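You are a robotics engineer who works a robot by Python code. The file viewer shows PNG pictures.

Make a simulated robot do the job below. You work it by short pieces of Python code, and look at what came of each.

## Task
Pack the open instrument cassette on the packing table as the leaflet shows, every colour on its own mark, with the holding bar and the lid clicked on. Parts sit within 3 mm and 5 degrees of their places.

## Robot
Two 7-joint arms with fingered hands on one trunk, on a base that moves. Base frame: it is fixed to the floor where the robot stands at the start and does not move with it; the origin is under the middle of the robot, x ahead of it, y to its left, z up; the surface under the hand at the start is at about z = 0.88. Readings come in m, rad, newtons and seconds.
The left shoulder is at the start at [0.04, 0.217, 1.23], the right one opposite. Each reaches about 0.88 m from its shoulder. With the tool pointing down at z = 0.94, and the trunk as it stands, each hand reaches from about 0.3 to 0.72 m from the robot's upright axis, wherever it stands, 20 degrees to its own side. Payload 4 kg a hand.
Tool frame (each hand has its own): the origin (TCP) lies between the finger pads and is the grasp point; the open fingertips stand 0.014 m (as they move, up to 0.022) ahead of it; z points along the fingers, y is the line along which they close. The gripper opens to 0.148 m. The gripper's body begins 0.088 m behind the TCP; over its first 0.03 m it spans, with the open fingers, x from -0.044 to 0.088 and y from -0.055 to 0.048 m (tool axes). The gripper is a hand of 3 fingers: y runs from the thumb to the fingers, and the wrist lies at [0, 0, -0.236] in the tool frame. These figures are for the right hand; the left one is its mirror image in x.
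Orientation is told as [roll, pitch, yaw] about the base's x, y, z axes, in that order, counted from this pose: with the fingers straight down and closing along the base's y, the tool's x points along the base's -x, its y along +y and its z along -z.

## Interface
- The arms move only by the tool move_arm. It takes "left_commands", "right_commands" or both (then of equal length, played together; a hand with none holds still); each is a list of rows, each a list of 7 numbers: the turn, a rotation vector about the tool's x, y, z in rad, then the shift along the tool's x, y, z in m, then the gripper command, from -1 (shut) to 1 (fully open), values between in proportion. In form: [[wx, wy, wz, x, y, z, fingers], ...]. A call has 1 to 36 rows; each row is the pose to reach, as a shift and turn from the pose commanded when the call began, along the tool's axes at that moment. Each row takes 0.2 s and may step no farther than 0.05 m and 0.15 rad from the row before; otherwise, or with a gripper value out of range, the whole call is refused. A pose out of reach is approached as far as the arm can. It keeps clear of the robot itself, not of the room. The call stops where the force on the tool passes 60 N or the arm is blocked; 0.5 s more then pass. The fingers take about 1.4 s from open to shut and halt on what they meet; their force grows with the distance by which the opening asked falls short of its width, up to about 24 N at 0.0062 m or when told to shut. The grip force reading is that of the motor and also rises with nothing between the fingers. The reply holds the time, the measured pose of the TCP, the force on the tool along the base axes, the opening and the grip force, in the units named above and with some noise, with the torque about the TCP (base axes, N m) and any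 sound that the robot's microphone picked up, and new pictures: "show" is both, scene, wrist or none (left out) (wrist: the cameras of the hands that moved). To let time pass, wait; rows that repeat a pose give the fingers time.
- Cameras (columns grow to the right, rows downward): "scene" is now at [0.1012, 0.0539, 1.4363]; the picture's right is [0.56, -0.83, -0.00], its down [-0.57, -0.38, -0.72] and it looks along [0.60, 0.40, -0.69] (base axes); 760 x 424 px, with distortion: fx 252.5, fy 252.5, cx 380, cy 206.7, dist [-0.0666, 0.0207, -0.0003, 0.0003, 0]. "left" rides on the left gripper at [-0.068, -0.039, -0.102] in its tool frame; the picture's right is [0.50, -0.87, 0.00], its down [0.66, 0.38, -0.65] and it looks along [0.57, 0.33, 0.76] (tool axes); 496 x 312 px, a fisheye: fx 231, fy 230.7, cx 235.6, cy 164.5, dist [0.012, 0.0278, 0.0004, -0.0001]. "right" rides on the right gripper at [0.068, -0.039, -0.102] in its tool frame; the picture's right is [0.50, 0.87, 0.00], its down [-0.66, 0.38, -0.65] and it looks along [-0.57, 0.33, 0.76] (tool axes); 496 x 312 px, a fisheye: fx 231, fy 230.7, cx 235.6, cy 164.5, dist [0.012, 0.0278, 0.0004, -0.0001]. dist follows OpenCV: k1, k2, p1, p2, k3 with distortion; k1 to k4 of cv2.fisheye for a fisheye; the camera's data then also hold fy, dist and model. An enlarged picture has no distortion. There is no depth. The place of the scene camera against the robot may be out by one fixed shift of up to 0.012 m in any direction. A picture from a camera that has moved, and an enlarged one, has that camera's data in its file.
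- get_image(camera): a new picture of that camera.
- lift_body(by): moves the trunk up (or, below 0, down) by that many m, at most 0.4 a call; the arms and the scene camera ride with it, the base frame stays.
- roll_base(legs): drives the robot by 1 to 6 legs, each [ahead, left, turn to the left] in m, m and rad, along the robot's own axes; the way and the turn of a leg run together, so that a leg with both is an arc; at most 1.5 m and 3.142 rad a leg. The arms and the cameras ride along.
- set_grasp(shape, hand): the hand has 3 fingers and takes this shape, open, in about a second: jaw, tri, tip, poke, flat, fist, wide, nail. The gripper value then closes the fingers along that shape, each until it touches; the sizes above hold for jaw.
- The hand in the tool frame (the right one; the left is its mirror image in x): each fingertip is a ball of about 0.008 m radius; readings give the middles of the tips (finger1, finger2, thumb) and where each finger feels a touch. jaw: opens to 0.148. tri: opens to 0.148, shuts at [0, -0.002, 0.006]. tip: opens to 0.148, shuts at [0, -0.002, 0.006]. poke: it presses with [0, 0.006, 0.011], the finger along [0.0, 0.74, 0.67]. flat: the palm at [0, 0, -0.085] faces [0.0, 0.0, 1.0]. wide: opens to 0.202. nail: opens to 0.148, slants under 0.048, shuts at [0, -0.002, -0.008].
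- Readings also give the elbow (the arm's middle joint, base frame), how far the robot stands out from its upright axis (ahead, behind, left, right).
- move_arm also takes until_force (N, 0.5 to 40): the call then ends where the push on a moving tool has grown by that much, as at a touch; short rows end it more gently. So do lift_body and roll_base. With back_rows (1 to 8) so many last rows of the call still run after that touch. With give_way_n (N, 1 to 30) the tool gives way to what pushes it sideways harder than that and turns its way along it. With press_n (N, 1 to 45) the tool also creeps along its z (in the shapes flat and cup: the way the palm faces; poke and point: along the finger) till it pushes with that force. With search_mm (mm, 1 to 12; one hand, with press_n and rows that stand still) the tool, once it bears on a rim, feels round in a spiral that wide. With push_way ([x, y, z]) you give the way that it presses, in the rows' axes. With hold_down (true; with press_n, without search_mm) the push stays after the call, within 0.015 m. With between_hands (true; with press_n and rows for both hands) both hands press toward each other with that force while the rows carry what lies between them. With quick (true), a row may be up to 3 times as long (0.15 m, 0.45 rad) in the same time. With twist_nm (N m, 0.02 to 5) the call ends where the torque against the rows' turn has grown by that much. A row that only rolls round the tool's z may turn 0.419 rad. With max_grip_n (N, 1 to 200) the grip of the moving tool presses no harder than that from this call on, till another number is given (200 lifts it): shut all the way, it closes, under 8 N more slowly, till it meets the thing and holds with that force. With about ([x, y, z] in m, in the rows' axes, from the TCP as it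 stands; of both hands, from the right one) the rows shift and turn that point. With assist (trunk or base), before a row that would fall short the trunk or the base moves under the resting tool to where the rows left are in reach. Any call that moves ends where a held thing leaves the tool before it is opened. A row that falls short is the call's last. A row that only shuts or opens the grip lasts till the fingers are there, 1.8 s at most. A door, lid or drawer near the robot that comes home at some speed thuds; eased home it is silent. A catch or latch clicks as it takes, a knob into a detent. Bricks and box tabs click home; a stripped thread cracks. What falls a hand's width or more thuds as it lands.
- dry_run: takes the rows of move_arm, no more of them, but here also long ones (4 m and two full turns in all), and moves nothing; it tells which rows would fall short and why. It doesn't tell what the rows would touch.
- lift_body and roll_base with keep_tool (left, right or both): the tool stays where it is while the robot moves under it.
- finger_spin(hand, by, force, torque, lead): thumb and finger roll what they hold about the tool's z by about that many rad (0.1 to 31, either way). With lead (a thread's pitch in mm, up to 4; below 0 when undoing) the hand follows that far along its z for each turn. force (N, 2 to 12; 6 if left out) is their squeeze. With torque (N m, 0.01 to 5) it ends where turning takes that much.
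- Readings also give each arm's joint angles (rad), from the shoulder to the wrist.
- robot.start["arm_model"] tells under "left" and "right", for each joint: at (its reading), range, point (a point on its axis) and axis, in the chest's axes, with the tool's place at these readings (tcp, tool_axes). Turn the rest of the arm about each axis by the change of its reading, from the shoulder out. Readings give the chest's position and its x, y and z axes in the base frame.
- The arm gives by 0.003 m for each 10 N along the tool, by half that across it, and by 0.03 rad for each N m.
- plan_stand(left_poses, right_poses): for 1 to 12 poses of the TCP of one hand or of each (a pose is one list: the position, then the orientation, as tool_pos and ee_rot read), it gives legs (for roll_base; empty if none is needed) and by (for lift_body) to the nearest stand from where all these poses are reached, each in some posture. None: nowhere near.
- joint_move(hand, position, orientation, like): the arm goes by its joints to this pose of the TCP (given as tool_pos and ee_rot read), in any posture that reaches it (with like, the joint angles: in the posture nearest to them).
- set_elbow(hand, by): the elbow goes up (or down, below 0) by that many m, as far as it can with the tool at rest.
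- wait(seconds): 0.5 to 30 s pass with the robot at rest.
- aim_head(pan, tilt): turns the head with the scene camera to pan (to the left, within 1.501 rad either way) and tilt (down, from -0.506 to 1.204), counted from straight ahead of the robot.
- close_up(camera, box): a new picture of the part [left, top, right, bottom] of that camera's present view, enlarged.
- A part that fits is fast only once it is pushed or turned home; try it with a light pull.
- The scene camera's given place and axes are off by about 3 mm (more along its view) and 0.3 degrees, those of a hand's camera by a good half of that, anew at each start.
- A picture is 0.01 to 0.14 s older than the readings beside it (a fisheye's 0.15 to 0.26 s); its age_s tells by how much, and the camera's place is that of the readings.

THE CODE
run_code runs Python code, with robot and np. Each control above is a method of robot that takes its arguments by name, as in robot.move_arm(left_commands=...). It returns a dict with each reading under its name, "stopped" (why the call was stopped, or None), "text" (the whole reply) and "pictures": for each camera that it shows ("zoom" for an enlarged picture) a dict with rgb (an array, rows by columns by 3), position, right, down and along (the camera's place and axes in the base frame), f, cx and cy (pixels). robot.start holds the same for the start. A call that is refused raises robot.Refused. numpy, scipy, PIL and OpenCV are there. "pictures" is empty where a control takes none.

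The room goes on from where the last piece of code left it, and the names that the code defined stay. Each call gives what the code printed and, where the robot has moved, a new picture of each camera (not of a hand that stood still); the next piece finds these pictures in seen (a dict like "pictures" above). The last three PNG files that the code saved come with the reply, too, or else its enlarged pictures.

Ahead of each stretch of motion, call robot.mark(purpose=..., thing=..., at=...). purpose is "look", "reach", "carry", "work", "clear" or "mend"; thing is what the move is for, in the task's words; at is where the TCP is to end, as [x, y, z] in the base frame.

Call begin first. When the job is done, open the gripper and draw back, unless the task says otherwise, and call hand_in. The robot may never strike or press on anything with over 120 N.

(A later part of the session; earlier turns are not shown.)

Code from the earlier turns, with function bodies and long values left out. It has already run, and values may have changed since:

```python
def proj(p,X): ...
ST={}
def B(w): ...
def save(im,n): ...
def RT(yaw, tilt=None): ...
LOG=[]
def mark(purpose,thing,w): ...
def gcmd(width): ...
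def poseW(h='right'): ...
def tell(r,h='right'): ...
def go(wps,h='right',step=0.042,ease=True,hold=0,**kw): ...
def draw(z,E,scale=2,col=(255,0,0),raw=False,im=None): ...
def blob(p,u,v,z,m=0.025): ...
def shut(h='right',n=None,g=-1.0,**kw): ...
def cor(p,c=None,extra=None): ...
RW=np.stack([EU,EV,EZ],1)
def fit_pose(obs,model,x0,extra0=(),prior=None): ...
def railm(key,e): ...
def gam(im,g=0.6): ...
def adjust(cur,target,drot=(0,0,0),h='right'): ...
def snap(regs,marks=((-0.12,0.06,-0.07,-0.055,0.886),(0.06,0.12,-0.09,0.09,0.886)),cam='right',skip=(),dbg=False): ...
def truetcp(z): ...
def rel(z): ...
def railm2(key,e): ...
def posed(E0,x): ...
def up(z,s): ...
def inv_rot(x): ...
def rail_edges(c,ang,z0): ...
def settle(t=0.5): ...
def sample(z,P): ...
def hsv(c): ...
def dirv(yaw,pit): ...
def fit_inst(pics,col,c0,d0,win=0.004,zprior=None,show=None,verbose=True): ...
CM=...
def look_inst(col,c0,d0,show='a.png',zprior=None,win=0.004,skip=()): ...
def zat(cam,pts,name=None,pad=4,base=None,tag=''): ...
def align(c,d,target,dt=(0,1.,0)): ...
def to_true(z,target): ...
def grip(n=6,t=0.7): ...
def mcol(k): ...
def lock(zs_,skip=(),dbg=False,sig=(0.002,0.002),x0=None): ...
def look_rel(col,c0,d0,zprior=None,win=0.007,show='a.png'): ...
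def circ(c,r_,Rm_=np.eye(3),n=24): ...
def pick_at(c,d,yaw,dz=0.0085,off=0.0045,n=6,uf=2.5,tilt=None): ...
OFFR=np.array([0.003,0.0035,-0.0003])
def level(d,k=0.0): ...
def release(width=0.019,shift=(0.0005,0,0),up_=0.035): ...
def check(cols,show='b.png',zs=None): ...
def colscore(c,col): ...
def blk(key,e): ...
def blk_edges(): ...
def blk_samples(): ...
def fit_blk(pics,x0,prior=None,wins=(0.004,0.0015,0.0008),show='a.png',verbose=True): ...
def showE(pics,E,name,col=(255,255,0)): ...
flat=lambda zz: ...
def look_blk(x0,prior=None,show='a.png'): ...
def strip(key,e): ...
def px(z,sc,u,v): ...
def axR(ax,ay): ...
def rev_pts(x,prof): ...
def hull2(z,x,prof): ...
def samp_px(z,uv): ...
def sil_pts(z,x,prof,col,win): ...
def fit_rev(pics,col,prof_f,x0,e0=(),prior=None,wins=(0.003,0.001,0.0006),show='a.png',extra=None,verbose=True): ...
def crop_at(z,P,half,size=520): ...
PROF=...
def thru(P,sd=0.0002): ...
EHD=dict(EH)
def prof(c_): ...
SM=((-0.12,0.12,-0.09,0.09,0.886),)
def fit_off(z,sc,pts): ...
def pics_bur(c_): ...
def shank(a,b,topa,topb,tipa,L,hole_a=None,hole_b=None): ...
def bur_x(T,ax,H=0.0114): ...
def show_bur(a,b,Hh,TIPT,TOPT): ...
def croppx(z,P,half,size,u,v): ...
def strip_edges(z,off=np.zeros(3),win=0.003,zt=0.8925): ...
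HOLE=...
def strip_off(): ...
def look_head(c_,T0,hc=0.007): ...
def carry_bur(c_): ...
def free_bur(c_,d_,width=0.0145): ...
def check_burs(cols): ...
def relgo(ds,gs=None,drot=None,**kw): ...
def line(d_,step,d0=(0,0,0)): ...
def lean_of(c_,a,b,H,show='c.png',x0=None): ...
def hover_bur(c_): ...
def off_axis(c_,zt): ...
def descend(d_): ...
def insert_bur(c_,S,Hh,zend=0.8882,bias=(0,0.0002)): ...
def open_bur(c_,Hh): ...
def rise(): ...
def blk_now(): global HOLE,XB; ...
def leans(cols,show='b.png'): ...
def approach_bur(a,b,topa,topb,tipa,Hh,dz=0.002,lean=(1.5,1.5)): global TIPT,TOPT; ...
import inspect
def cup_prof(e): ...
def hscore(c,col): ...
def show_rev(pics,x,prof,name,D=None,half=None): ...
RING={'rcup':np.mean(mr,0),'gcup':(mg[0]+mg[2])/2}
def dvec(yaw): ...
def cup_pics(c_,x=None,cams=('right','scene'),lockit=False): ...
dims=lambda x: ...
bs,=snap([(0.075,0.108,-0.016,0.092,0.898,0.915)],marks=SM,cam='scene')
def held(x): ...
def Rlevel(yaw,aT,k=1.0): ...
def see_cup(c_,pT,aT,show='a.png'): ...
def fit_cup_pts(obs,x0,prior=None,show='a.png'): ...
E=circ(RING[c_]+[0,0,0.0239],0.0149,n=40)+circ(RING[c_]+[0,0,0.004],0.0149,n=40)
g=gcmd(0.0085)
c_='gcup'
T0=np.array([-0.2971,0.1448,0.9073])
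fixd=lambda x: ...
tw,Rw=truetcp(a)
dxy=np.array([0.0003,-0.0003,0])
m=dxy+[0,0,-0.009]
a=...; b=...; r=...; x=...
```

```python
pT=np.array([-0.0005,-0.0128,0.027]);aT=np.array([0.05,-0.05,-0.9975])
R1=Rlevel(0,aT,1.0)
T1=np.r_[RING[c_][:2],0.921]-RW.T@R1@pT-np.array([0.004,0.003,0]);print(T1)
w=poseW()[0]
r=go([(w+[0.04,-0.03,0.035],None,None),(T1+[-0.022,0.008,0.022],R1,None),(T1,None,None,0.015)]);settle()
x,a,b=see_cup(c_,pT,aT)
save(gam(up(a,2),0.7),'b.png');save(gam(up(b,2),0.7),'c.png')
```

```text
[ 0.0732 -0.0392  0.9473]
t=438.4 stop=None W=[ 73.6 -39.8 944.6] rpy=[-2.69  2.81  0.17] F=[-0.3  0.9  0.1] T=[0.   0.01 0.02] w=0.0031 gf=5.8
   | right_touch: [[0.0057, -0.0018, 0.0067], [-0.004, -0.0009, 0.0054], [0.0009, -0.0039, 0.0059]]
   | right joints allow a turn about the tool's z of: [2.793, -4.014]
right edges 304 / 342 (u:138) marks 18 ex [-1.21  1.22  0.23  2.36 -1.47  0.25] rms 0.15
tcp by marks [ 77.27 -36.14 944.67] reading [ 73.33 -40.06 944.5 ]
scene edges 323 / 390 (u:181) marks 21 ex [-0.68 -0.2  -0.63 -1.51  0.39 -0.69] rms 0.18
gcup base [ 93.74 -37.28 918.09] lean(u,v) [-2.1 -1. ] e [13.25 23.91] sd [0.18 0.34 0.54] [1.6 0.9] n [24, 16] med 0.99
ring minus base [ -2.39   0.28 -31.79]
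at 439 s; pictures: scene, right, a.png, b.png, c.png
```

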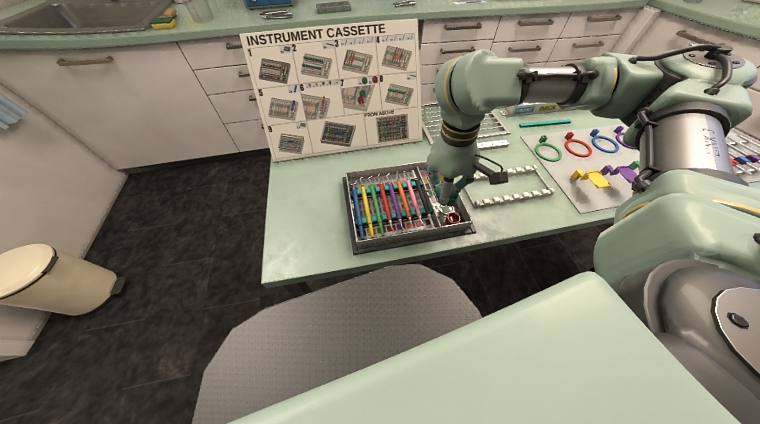

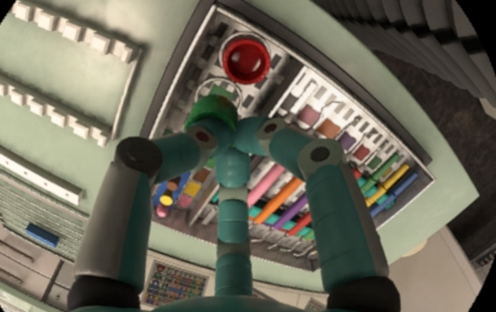

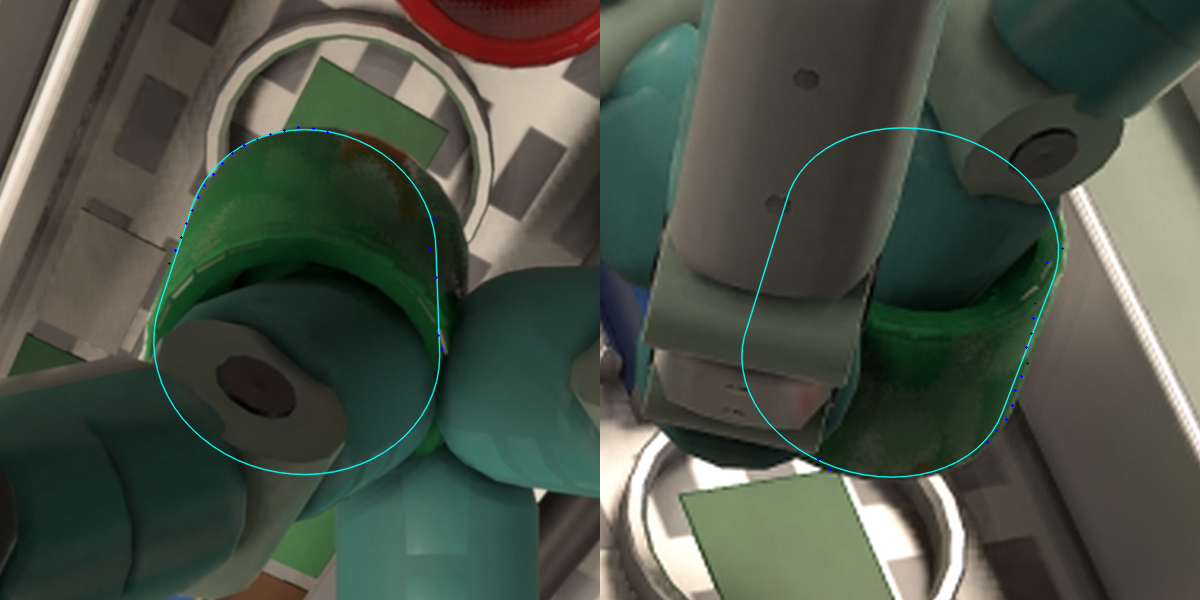

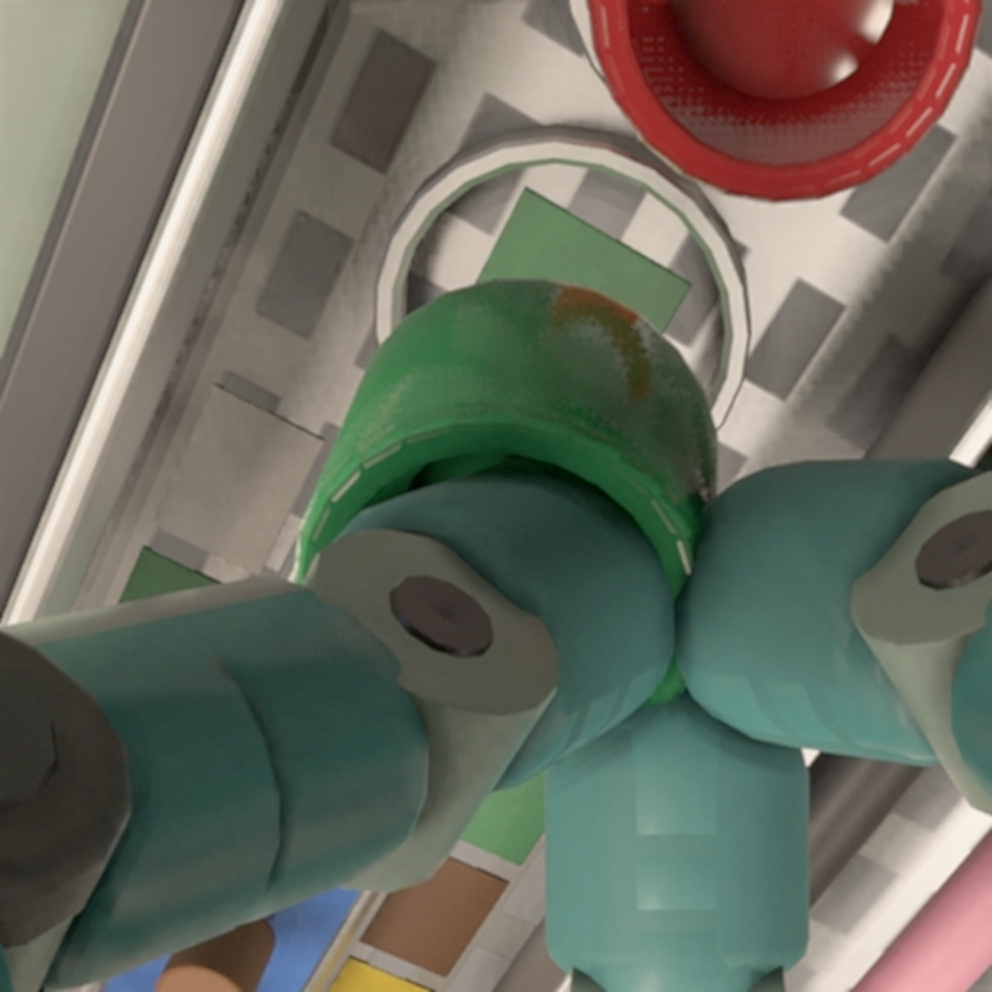

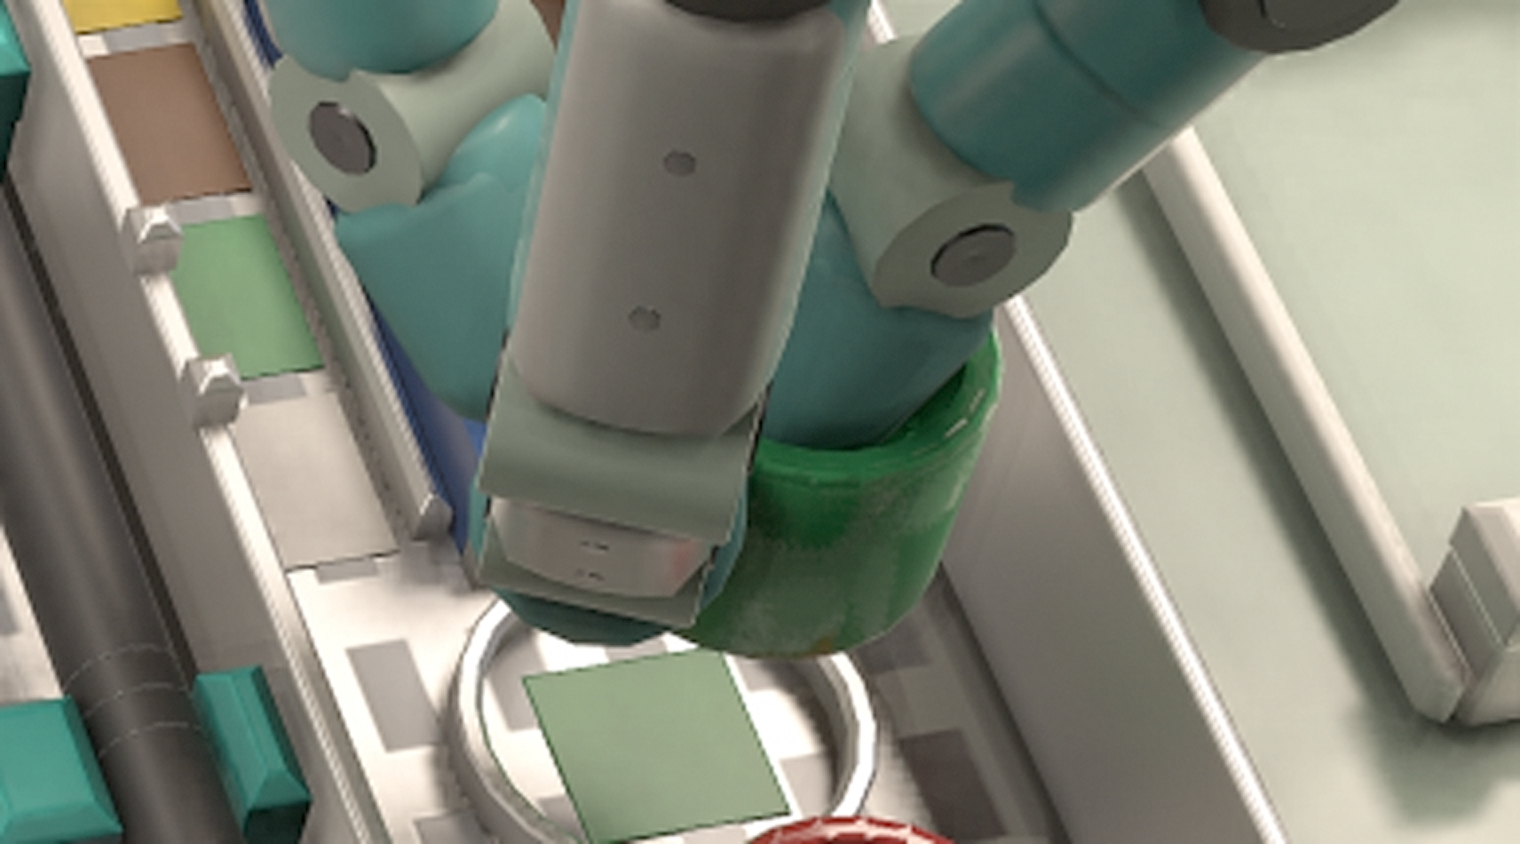

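```python
Pa=[(293,575),(298,535),(322,470),(350,408),(382,345),(415,310),(455,290),(510,278),(565,283),(620,303),(665,337),(698,385),(717,440),(716,485),(668,701)]
Pb=[(672,632),(730,653),(800,659),(850,650),(895,627),(925,592),(950,535),(975,465),(998,400),(1002,360),(996,332)]
x=fit_cup_pts([(a,2,Pa),(b,2,Pb)],np.r_[0.0913,-0.037,0.918,0,0],prior=lambda x:[(x[2]-0.918)/0.002])
print(np.round((RING[c_]-x[:3])*1000,2))
```

```text
base [ 91.95 -37.88 920.25] lean(u,v) [-0.3  1.5] sd [0.16 0.23 0.41] [-0.3 -0.3  0.1 -0.5 -0.6 -0.1 -0.4 -0.2 -0.3 -0.1 -0.  -0.4  0.3 -0.  -2.1 -0.8 -0.6 -0.2  0.3  0.7  0.7  1.1  0.7  0.2 -0.5 -1.  -0.3 -0.1  1.1]
[ -0.61   0.88 -33.95]
at 439 s; pictures: a.png
```

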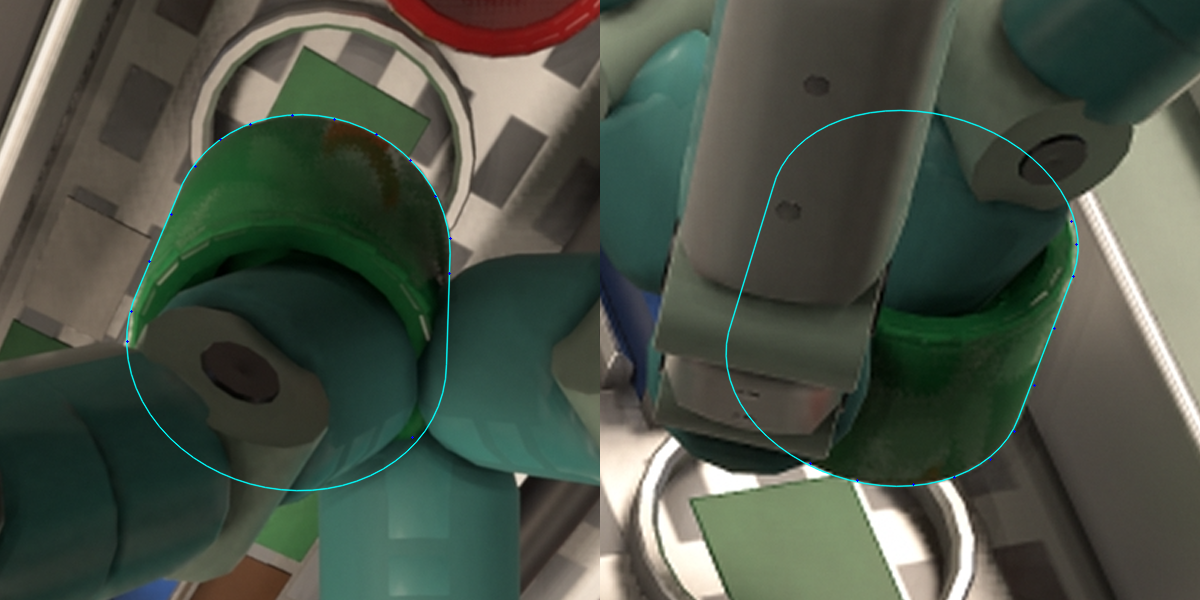

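```python
dxy=np.array([-0.0005,0.0005,0]);m=dxy+[0,0,-0.006]
r=relgo([dxy*0.7+[0,0,-0.002],m]+line(dxy+[0,0,-0.0265],0.005,m),until_force=3);settle()
a,b=cup_pics(c_,np.r_[RING[c_]+[0,0,0.007],0,0],lockit=True)
save(gam(up(a,2),0.7),'b.png');save(gam(up(b,2),0.7),'c.png')
```

```text
t=440.8 stop=None W=[ 72.4 -38.7 919.8] rpy=[-2.69  2.81  0.17] F=[ 0.7  0.3 -0.1] T=[0.04 0.02 0.02] w=0.0033 gf=5.6
   | right_touch: [[0.0043, -0.0028, 0.0063], [-0.0052, -0.0011, 0.0051], [0.0009, -0.0045, 0.0058]]
   | right joints allow a turn about the tool's z of: [2.793, -4.014]
right edges 299 / 357 (u:171) marks 13 ex [-1.52  1.53  1.05  5.18  0.2   0.24] rms 0.16
tcp by marks [ 76.21 -36.76 919.45] reading [ 72.31 -38.85 919.8 ]
scene edges 290 / 343 (u:162) marks 18 ex [-0.91 -0.4  -0.68 -1.86  0.76 -0.58] rms 0.18
at 441 s; pictures: scene, right, b.png, c.png
```

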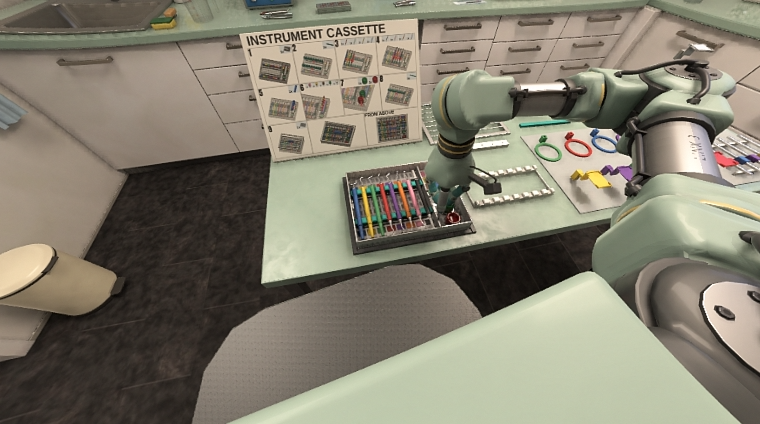

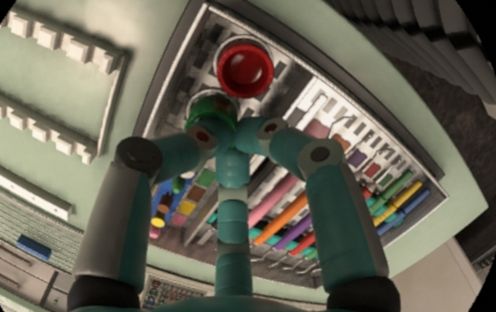

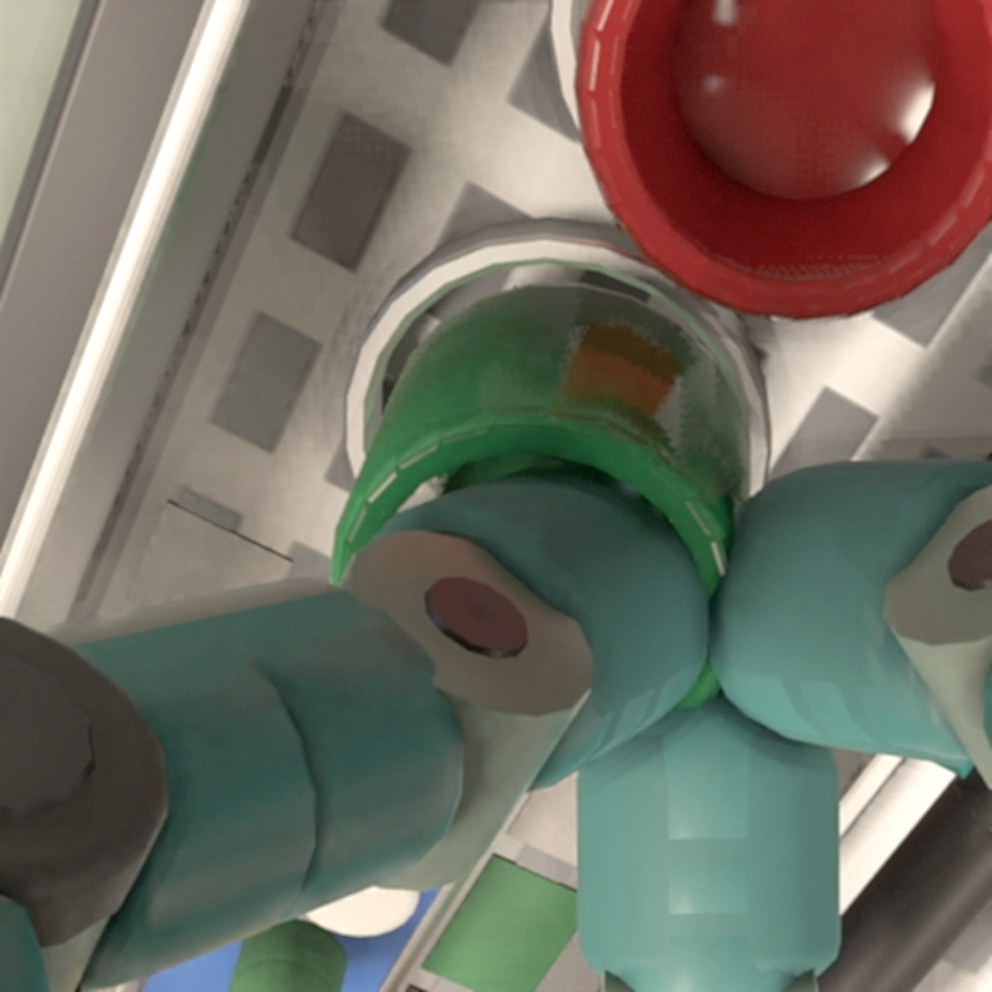

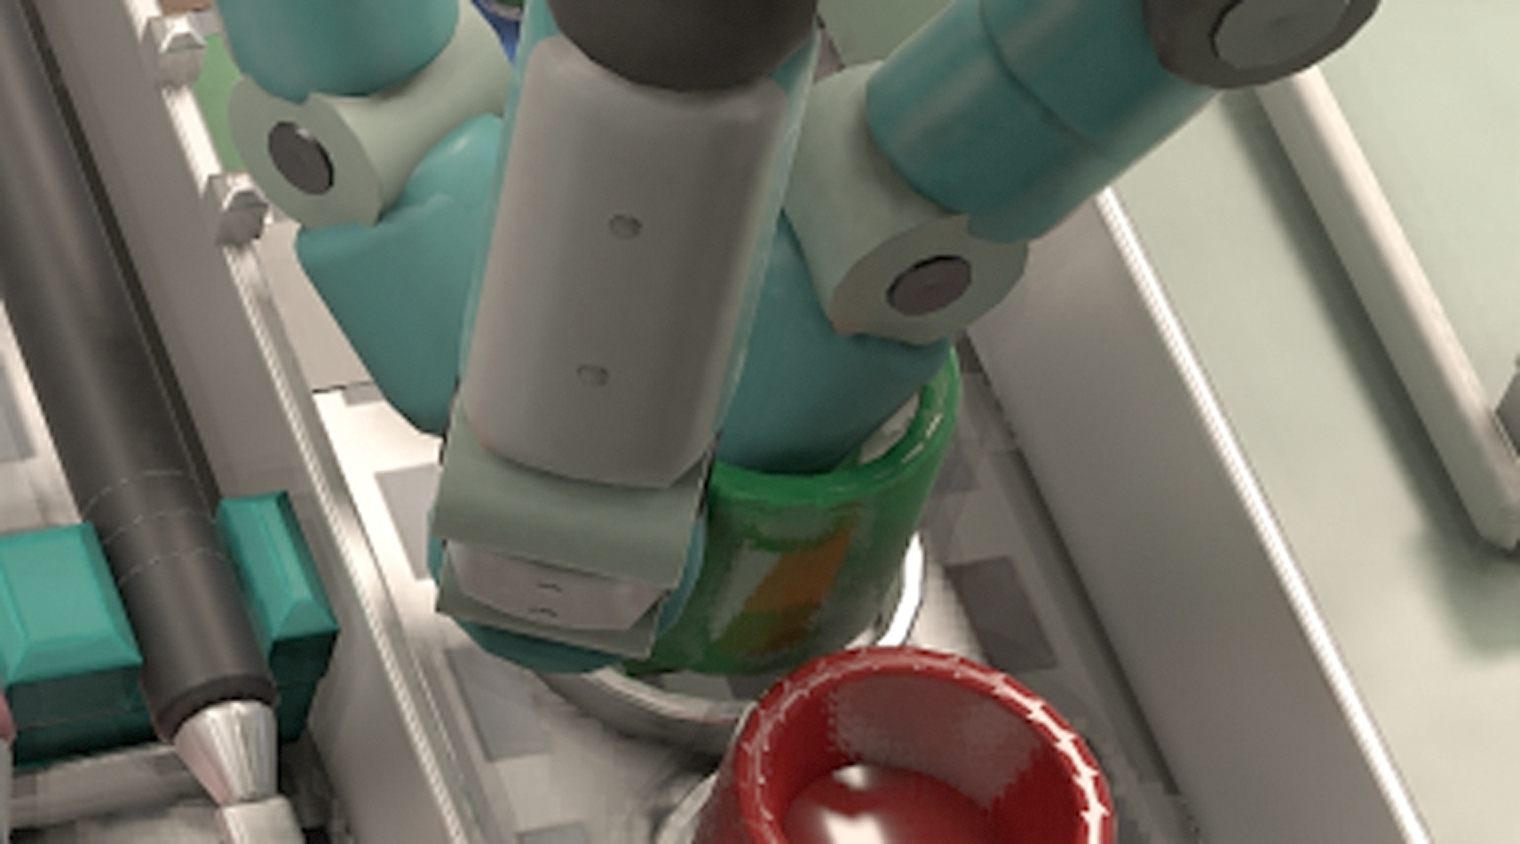

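```python
Pa=[(331,575),(336,528),(358,470),(385,410),(415,352),(450,315),(490,294),(545,283),(600,288),(650,305),(695,338),(730,385),(750,440),(749,485),(700,706)]
Pb=[(615,665),(670,674),(740,677),(862,632),(885,598),(910,540),(935,475),(958,405),(959,370),(953,345)]
x=fit_cup_pts([(a,2,Pa),(b,2,Pb)],np.r_[0.0913,-0.037,0.895,0,0],prior=lambda x:[(x[2]-0.8945)/0.002])
print(np.round((RING[c_]-x[:3])*1000,2))
```

```text
base [ 90.69 -37.95 893.91] lean(u,v) [ 0.3 -0.2] sd [0.15 0.22 0.36] [-0.1 -0.1  0.2  0.1 -0.2 -0.  -0.2 -0.5 -0.7 -0.2 -0.2 -0.2  0.6  0.  -0.4  4.2  0.7 -1.   0.4  0.8  0.8  0.1 -0.5  0.1  0.4  0.   0.1 -0.3]
[ 0.66  0.95 -7.61]
at 441 s; pictures: a.png
```

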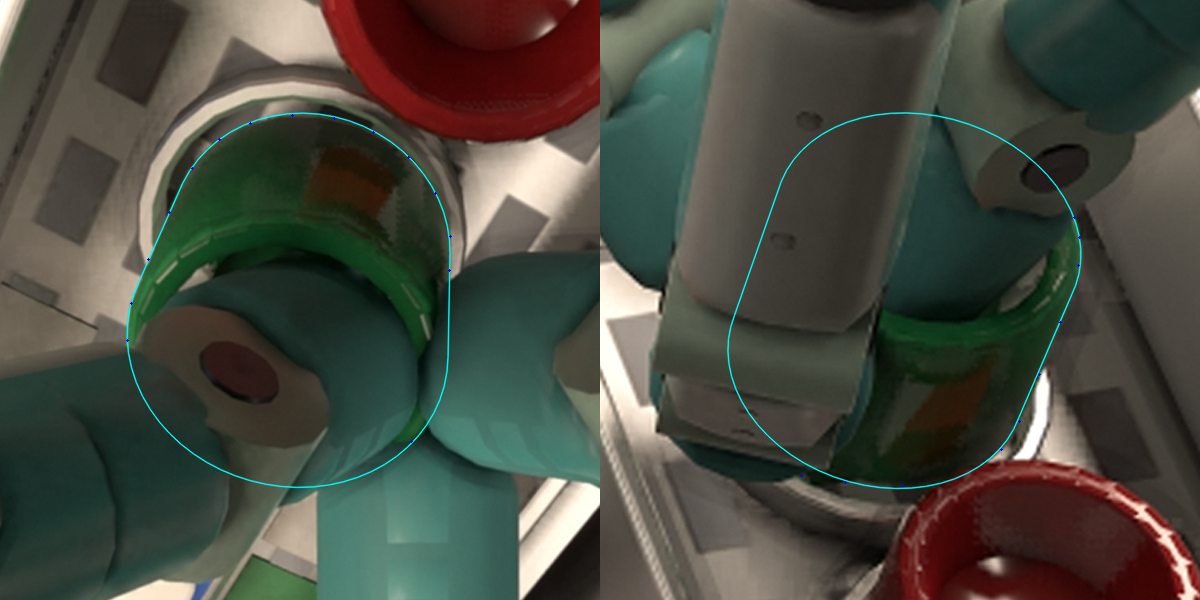

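```python
dxy=np.array([0.0006,0.0008,0]);m=dxy+[0,0,-0.002]
r=relgo([m]+line(dxy+[0,0,-0.0085],0.002,m),until_force=3.0);r=settle();tell(r)
a,b=cup_pics(c_,np.r_[RING[c_],0,0],lockit=True)
E=circ(RING[c_]+[0,0,0.0237],0.0147,n=40)+circ(RING[c_]+[0,0,0.004],0.0149,n=40)
save(gam(draw(a,E,2,col=(0,255,255)),0.7),'b.png');save(gam(draw(b,E,2,col=(0,255,255)),0.7),'c.png')
```

```text
t=442.7 stop=None W=[ 73.2 -40.3 911.4] rpy=[-2.69  2.81  0.17] F=[0.1 0.2 1.1] T=[ 0.    0.   -0.03] w=0.0033 gf=5.6
   | right_touch: [[0.0047, -0.0017, 0.0062], [-0.0054, -0.001, 0.0042], [0.0001, -0.005, 0.0067]]
   | right joints allow a turn about the tool's z of: [2.793, -4.014]
t=443.2 stop=None W=[ 73.2 -40.5 911.4] rpy=[-2.69  2.81  0.17] F=[-0.  -0.1  0.6] T=[-0.01 -0.02 -0.02] w=0.0033 gf=6.1
   | right_mean force: [-0.15, -0.58, 0.87]
   | right_touch: [[0.0051, -0.002, 0.0065], [-0.0046, -0.0017, 0.0051], [0.0009, -0.0042, 0.0064]]
right edges 298 / 345 (u:171) marks 10 ex [-2.45  1.41  0.74  5.65  1.69  0.59] rms 0.15
tcp by marks [ 76.48 -35.85 911.44] reading [ 73.19 -40.54 911.4 ]
scene edges 278 / 322 (u:150) marks 17 ex [-0.48 -0.07 -0.33 -1.23 -0.03 -0.36] rms 0.17
at 443 s; pictures: scene, right, b.png, c.png
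```

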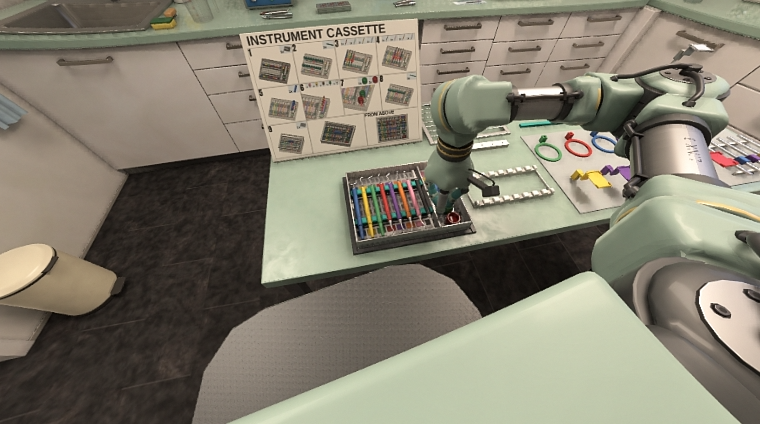

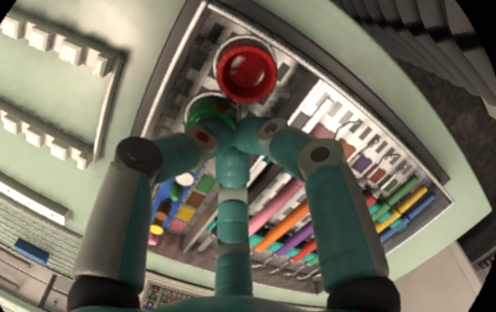

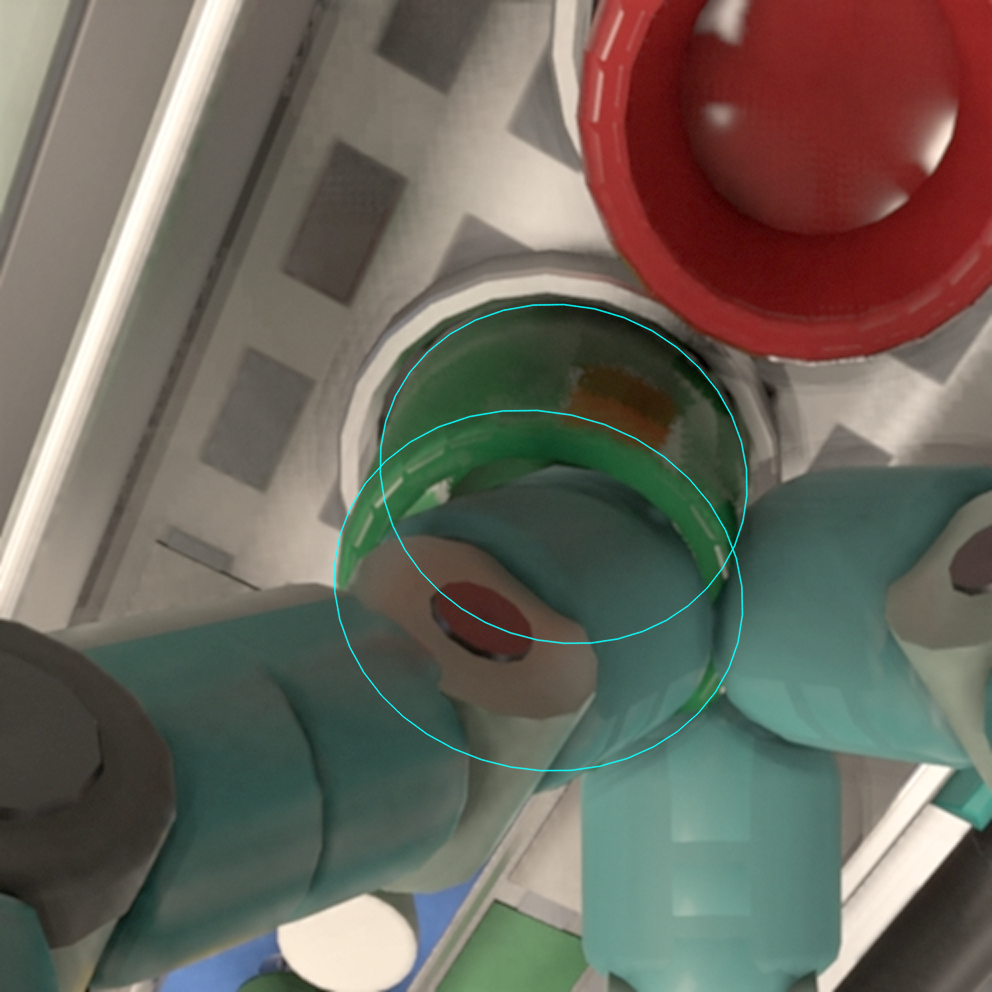

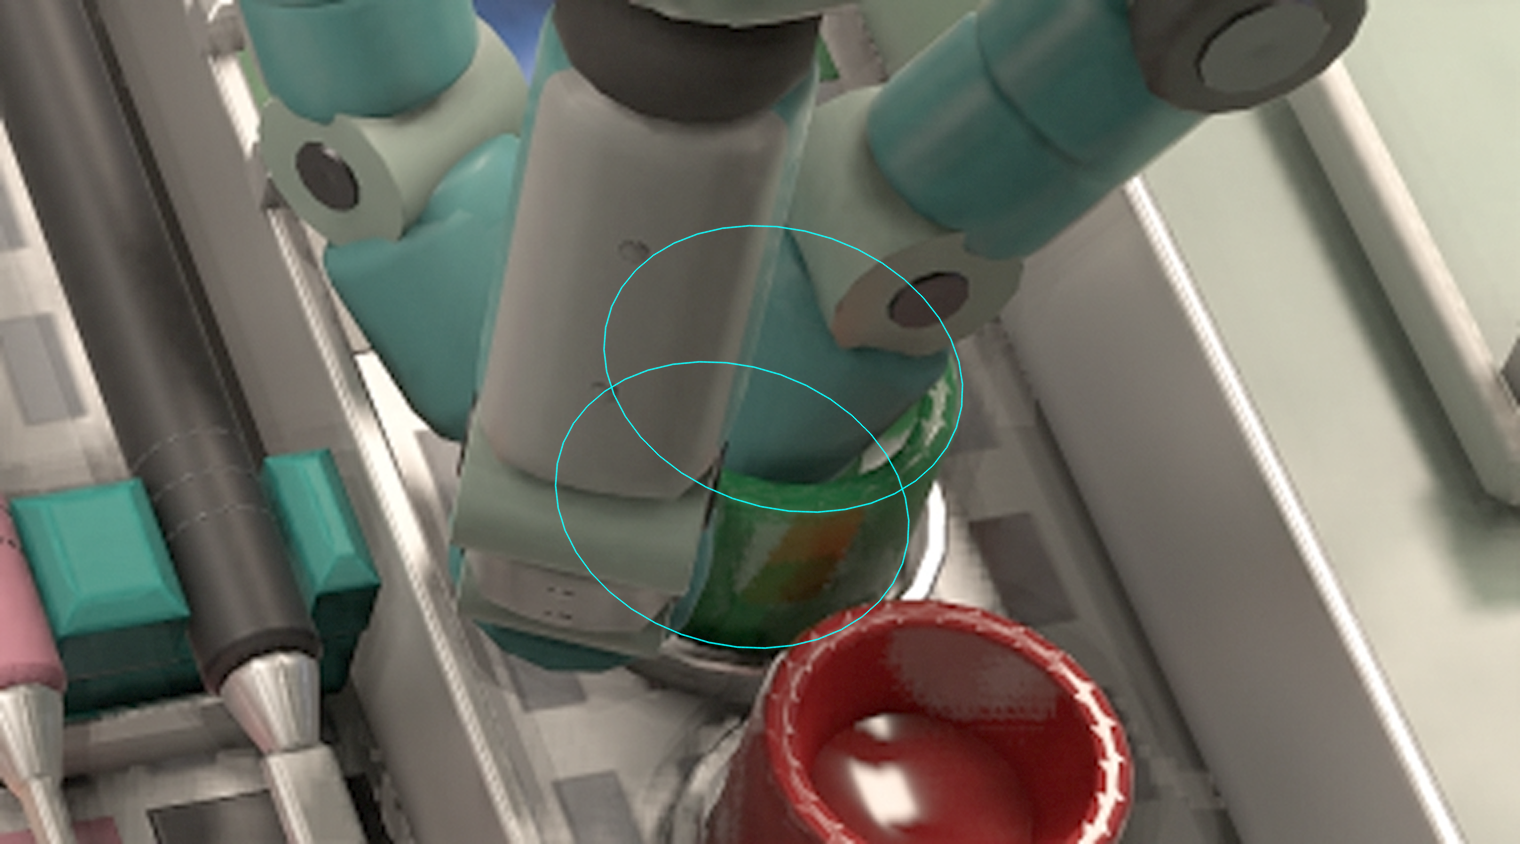

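```python
a,=snap([(0.08,0.103,-0.012,0.09,0.898,0.915)],marks=CM)
for k in ['pink','yellow','brown','green']:
    H=HOLE[k];xx=fit_rev([a,bs] if 0 else [a],k,lambda e:prof(k),np.r_[H[:2],0.9029,0,0],(),extra=thru(H-[0,0,0.0055],0.0002),prior=lambda x:[(x[2]-0.9029)/0.0003],show=None)
    print('   top minus hole',np.round((xx[:3]+axR(xx[3],xx[4])[:,2]*0.0114-H)*1000,2))
save(gam(up(a,2),0.8),'a.png')
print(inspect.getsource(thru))
import re
src=[k for k,v in globals().items() if callable(v) and getattr(v,'__module__',None) in (None,'__main__','builtins')]
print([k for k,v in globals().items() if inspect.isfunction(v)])
```

```text
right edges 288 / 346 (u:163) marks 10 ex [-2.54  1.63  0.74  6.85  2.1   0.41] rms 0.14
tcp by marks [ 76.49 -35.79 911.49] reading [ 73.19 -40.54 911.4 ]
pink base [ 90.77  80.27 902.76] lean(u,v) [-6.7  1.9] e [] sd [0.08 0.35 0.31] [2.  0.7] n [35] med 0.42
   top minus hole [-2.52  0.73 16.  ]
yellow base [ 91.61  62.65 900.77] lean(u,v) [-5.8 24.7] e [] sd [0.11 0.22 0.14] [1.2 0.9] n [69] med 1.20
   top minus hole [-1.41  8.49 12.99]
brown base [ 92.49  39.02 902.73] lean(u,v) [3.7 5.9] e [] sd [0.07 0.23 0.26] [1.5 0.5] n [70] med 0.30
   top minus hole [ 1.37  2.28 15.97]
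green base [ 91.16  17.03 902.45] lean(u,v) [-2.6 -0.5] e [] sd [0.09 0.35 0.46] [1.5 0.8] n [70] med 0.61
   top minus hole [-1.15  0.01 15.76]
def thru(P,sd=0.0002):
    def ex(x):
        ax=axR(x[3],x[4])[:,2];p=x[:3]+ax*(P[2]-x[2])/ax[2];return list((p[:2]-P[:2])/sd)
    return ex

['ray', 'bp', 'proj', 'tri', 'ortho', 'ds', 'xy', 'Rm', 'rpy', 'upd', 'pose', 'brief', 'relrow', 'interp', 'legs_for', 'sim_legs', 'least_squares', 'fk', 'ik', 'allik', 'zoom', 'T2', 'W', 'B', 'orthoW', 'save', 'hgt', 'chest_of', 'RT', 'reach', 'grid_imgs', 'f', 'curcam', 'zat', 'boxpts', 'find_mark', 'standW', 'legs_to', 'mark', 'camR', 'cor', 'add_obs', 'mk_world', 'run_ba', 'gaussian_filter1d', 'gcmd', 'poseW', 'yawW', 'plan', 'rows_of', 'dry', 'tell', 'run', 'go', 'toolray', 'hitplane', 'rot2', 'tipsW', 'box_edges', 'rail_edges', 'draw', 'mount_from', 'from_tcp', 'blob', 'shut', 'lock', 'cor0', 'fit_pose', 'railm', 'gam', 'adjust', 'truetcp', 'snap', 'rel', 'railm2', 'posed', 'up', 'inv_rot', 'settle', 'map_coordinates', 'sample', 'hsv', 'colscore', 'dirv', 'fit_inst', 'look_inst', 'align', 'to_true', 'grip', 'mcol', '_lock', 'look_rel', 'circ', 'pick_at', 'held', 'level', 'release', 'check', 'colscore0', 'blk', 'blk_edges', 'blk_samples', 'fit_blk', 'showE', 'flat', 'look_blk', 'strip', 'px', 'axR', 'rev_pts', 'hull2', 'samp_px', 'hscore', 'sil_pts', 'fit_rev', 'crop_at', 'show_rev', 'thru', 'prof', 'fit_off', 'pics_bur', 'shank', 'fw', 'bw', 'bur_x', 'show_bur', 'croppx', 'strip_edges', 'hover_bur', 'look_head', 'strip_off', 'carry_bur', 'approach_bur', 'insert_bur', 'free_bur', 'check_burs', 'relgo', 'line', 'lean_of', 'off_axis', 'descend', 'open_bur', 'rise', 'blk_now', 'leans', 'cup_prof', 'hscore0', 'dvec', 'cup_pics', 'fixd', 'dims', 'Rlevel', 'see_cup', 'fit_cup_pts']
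at 443 s; pictures: a.png
```

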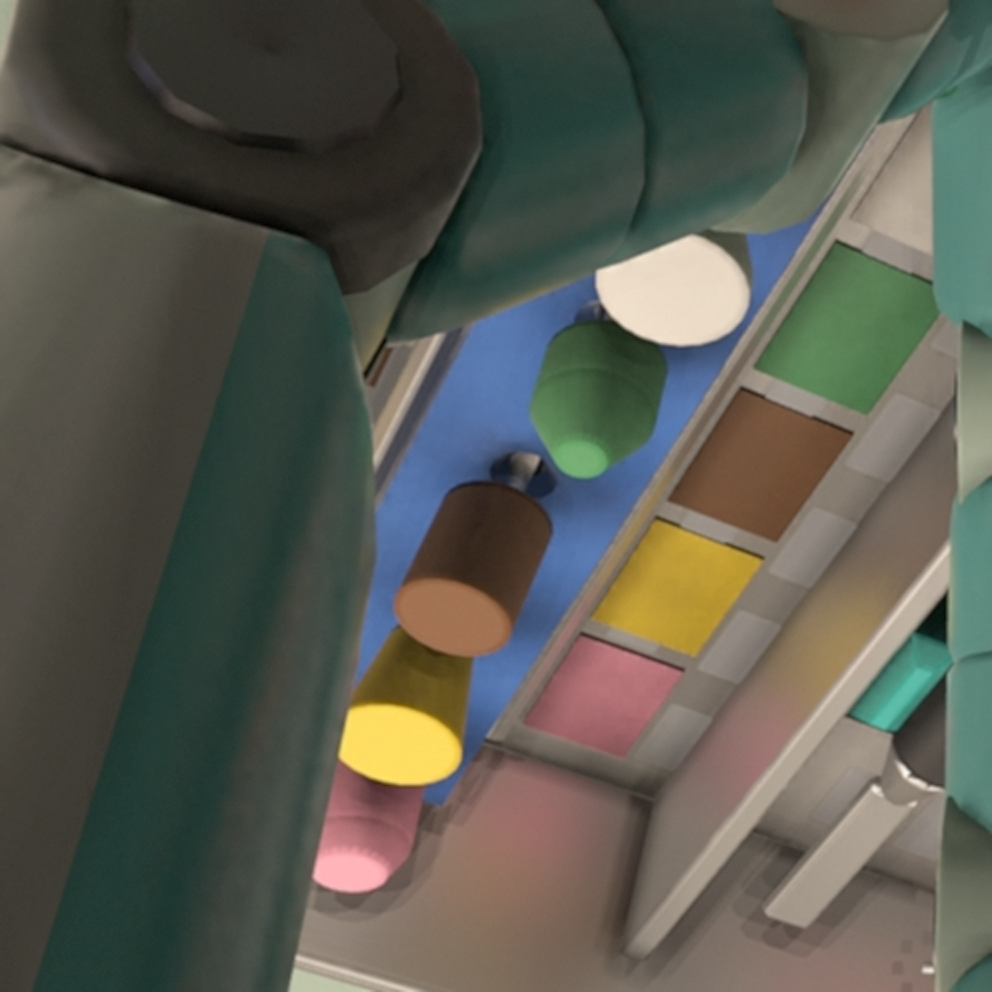

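```python
print(EHD,PROF['pink'][1:] , prof('pink'),prof('green'),prof('yellow'))
# history of the lean from stored scene zooms
L=[z for z in LOG if z['cam']=='scene' and z['tag']!='marks' and 'ex' in z and z['t']>250]
print(len(L),[round(z['t']) for z in L])
```

```text
{'pink': (0.0052, 0.0083, 0.0114, 0.0033), 'green': (0.005, 0.0064, 0.0114, 0.0019), 'yellow': (0.004, 0.0058, 0.0114), 'white': (0.003, 0.0058, 0.0114), 'brown': (0.005, 0.0116)} ((0.0053, 0.01, 0.012, 0.0038),) [(0, 0.0048), (0.0005, 0.0052), (0.0083, 0.0052), (0.0114, 0.0033)] [(0, 0.0046), (0.0005, 0.005), (0.0064, 0.005), (0.0114, 0.0019)] [(0, 0.004), (0.0109, 0.0058), (0.0114, 0.005399999999999999)]
76 [258, 261, 262, 266, 266, 269, 272, 274, 277, 279, 282, 285, 285, 296, 299, 302, 305, 308, 310, 312, 315, 318, 320, 321, 323, 336, 338, 341, 343, 345, 346, 348, 348, 350, 350, 360, 362, 365, 366, 368, 368, 371, 372, 372, 374, 376, 376, 378, 378, 383, 391, 393, 396, 397, 398, 398, 398, 400, 400, 404, 408, 409, 411, 411, 416, 418, 420, 422, 424, 424, 424, 428, 434, 439, 441, 443]
at 443 s; pictures: none, as the robot has not moved
```

```python
L=[z for z in LOG if z['cam']=='scene' and z['t']>270]
from collections import defaultdict
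exs={}
for z in L:
    if 'ex' in z: exs[z['t']]=z['ex']
for k in ['pink','yellow','brown','green']:
    out=[];H=HOLE[k];seen_t=set()
    for z in L:
        if z['t'] not in exs or z['t'] in seen_t: continue
        z2=dict(z);z2['ex']=exs[z['t']];uv=proj(cor(z2),B(H+[0,0,0.01]))[0]
        if not(40<uv[0]<z['rgb'].shape[1]-40 and 45<uv[1]<z['rgb'].shape[0]-45): continue
        z2['_q']=cor(z2);x0=np.r_[H[:2],0.9029,0,0]
        try:
            P,_=sil_pts(z2,x0,prof(k),k,0.003)
            if len(P)<55: continue
            xx=fit_rev([z2],k,lambda e:prof(k),x0,(),extra=thru(H-[0,0,0.0055],0.0003),prior=lambda x:[(x[2]-0.9029)/0.0001],show=None,verbose=False)
        except Exception as e: continue
        seen_t.add(z['t']);t=(xx[:3]+axR(xx[3],xx[4])[:,2]*0.0114-H)*1000;out.append('%d:(%.1f,%.1f)'%(z['t'],t[0],t[1]))
    print(k,' '.join(out))
```

```text
pink 284:(-0.0,-2.9) 305:(-0.8,-2.3) 323:(-2.6,-0.0) 347:(-2.1,1.3) 367:(-2.3,1.2) 372:(-2.1,0.9) 376:(-1.9,0.7) 377:(-2.2,0.7) 382:(-2.2,0.7) 411:(-2.3,0.5)
yellow 305:(-2.0,2.3) 307:(-1.8,2.2) 312:(-0.3,-0.6) 315:(-0.4,-0.5) 318:(-0.4,-0.6) 319:(-0.4,-0.6) 321:(-0.4,-0.6) 323:(-0.6,-0.8) 342:(-0.3,-0.5) 347:(0.0,0.3) 349:(-0.1,0.4) 367:(-0.2,0.3) 372:(0.1,0.3) 376:(0.1,0.2) 377:(0.0,0.2) 382:(0.0,0.1) 411:(0.3,-0.1) 415:(0.2,0.1) 417:(-3.2,0.6)
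brown 342:(-0.4,-2.5) 347:(1.2,1.3) 349:(1.2,1.3) 367:(1.0,1.2) 372:(1.4,1.7) 373:(1.4,1.8) 376:(1.3,1.4) 377:(1.3,1.6) 382:(1.3,1.8) 395:(1.2,1.2) 396:(1.2,1.3) 398:(1.2,1.3) 404:(1.4,1.5) 407:(1.4,1.5) 409:(1.4,1.5) 411:(1.4,1.5) 434:(1.7,1.8)
green 367:(0.7,1.3) 372:(1.9,2.5) 377:(-1.0,-1.1) 382:(-1.1,-0.9) 398:(-1.5,-1.3) 400:(-1.3,-1.3) 404:(-1.1,-1.3) 407:(-1.2,-1.2) 409:(-1.1,-1.3) 411:(-1.2,-1.3) 424:(-1.8,-0.4) 434:(-1.2,-1.2)
at 443 s; pictures: none, as the robot has not moved
```

```python
mark('clear','green cup',poseW()[0]+[0,0,0.04])
g=gcmd(0.0085)
r=relgo([[0,0,0],[0,0,0.002],[0,0,0.008],[0,0,0.016],[0,0,0.028]],[g]*5)
def tipT(k,wd): 
    r_=(wd+0.016)/2;return np.array([[0.866*r_,0.5*r_,0.006],[-0.866*r_,0.5*r_,0.006],[0,-r_,0.006]][k])
az=lambda d:np.array([np.cos(np.radians(d)),np.sin(np.radians(d)),0])
WD=0.074
Rb=RT(60,tilt=9*az(150))
print([np.round(RW.T@Rb@tipT(k,WD)*1000,1) for k in range(3)])
ball=np.r_[HOLE['brown'][:2],0.9125]+0.0185*az(27)
Tb=ball-RW.T@Rb@tipT(2,WD)-np.array([0.0035,0.0035,0]);print(Tb)
assert (RW.T@Rb@tipT(2,WD))[2]<(RW.T@Rb@tipT(0,WD))[2]
mark('mend','brown bur',Tb)
r=go([(poseW()[0]+[0,0.006,0.018],None,None),(Tb+[0,-0.002,0.03],Rb,gcmd(WD)),(Tb+[0,0,0.015],None,None,0.012)]);settle()
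def tips_now(a):
    t,R=truetcp(a);return np.array([t+RW.T@R@np.array(q) for q in ST['right_fingertips']])
def look2(k):
    h=HOLE[k];reg=(h[0]-0.02,h[0]+0.026,h[1]-0.02,h[1]+0.02,0.898,0.925)
    a,=snap([reg],marks=CM);b,=snap([reg],marks=SM,cam='scene')
    save(gam(up(a,2),0.8),'a.png');save(gam(up(b,2),0.8),'b.png')
    print('tips minus hole',np.round((tips_now(a)-np.r_[h[:2],0])*1000,1).tolist());return a,b
a,b=look2('brown');xb=lean_of('brown',a,b,HOLE['brown'])
```

```text
t=445.1 stop=None W=[ 72.1 -38.3 941.7] rpy=[-2.69  2.81  0.17] F=[ 0.5 -0.8  0.7] T=[-0.02  0.01  0.03] w=0.0075 gf=0.0
   | right joints allow a turn about the tool's z of: [2.793, -4.014]
[array([ 22.2, -39.5,  -2.4]), array([-45.3,  -0.6,  -2.4]), array([ 21.8,  37.7, -13. ])]
[0.0831 0.0051 0.9255]
t=448.1 stop=None W=[ 83.8   5.4 938.7] rpy=[ 8.94  0.   59.99] F=[ 0.5  0.9 -0.4] T=[-0.02  0.01  0.01] w=0.0731 gf=0.0
   | right joints allow a turn about the tool's z of: [4.363, -2.793]
right edges 353 / 421 (u:175) marks 20 ex [ 1.37 -1.92  0.56 -6.52  0.38 -0.05] rms 0.18
tcp by marks [ 85.52   7.23 937.22] reading [ 83.75   5.3  938.7 ]
scene edges 404 / 448 (u:231) marks 23 ex [-0.34  0.47 -0.43 -0.18 -0.21 -0.25] rms 0.17
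tips minus hole [[16.5, -69.7, 934.1], [-51.1, -30.6, 934.6], [15.8, 7.1, 924.4]]
brown base [ 92.54  38.74 902.75] lean(u,v) [3.8 3.1] e [] sd [0.07 0.08 0.08] [0.6 0.5] n [46, 70] med 0.11
   top minus hole [ 1.45  1.43 16.03]
at 449 s; pictures: scene, right, a.png, b.png, c.png
```

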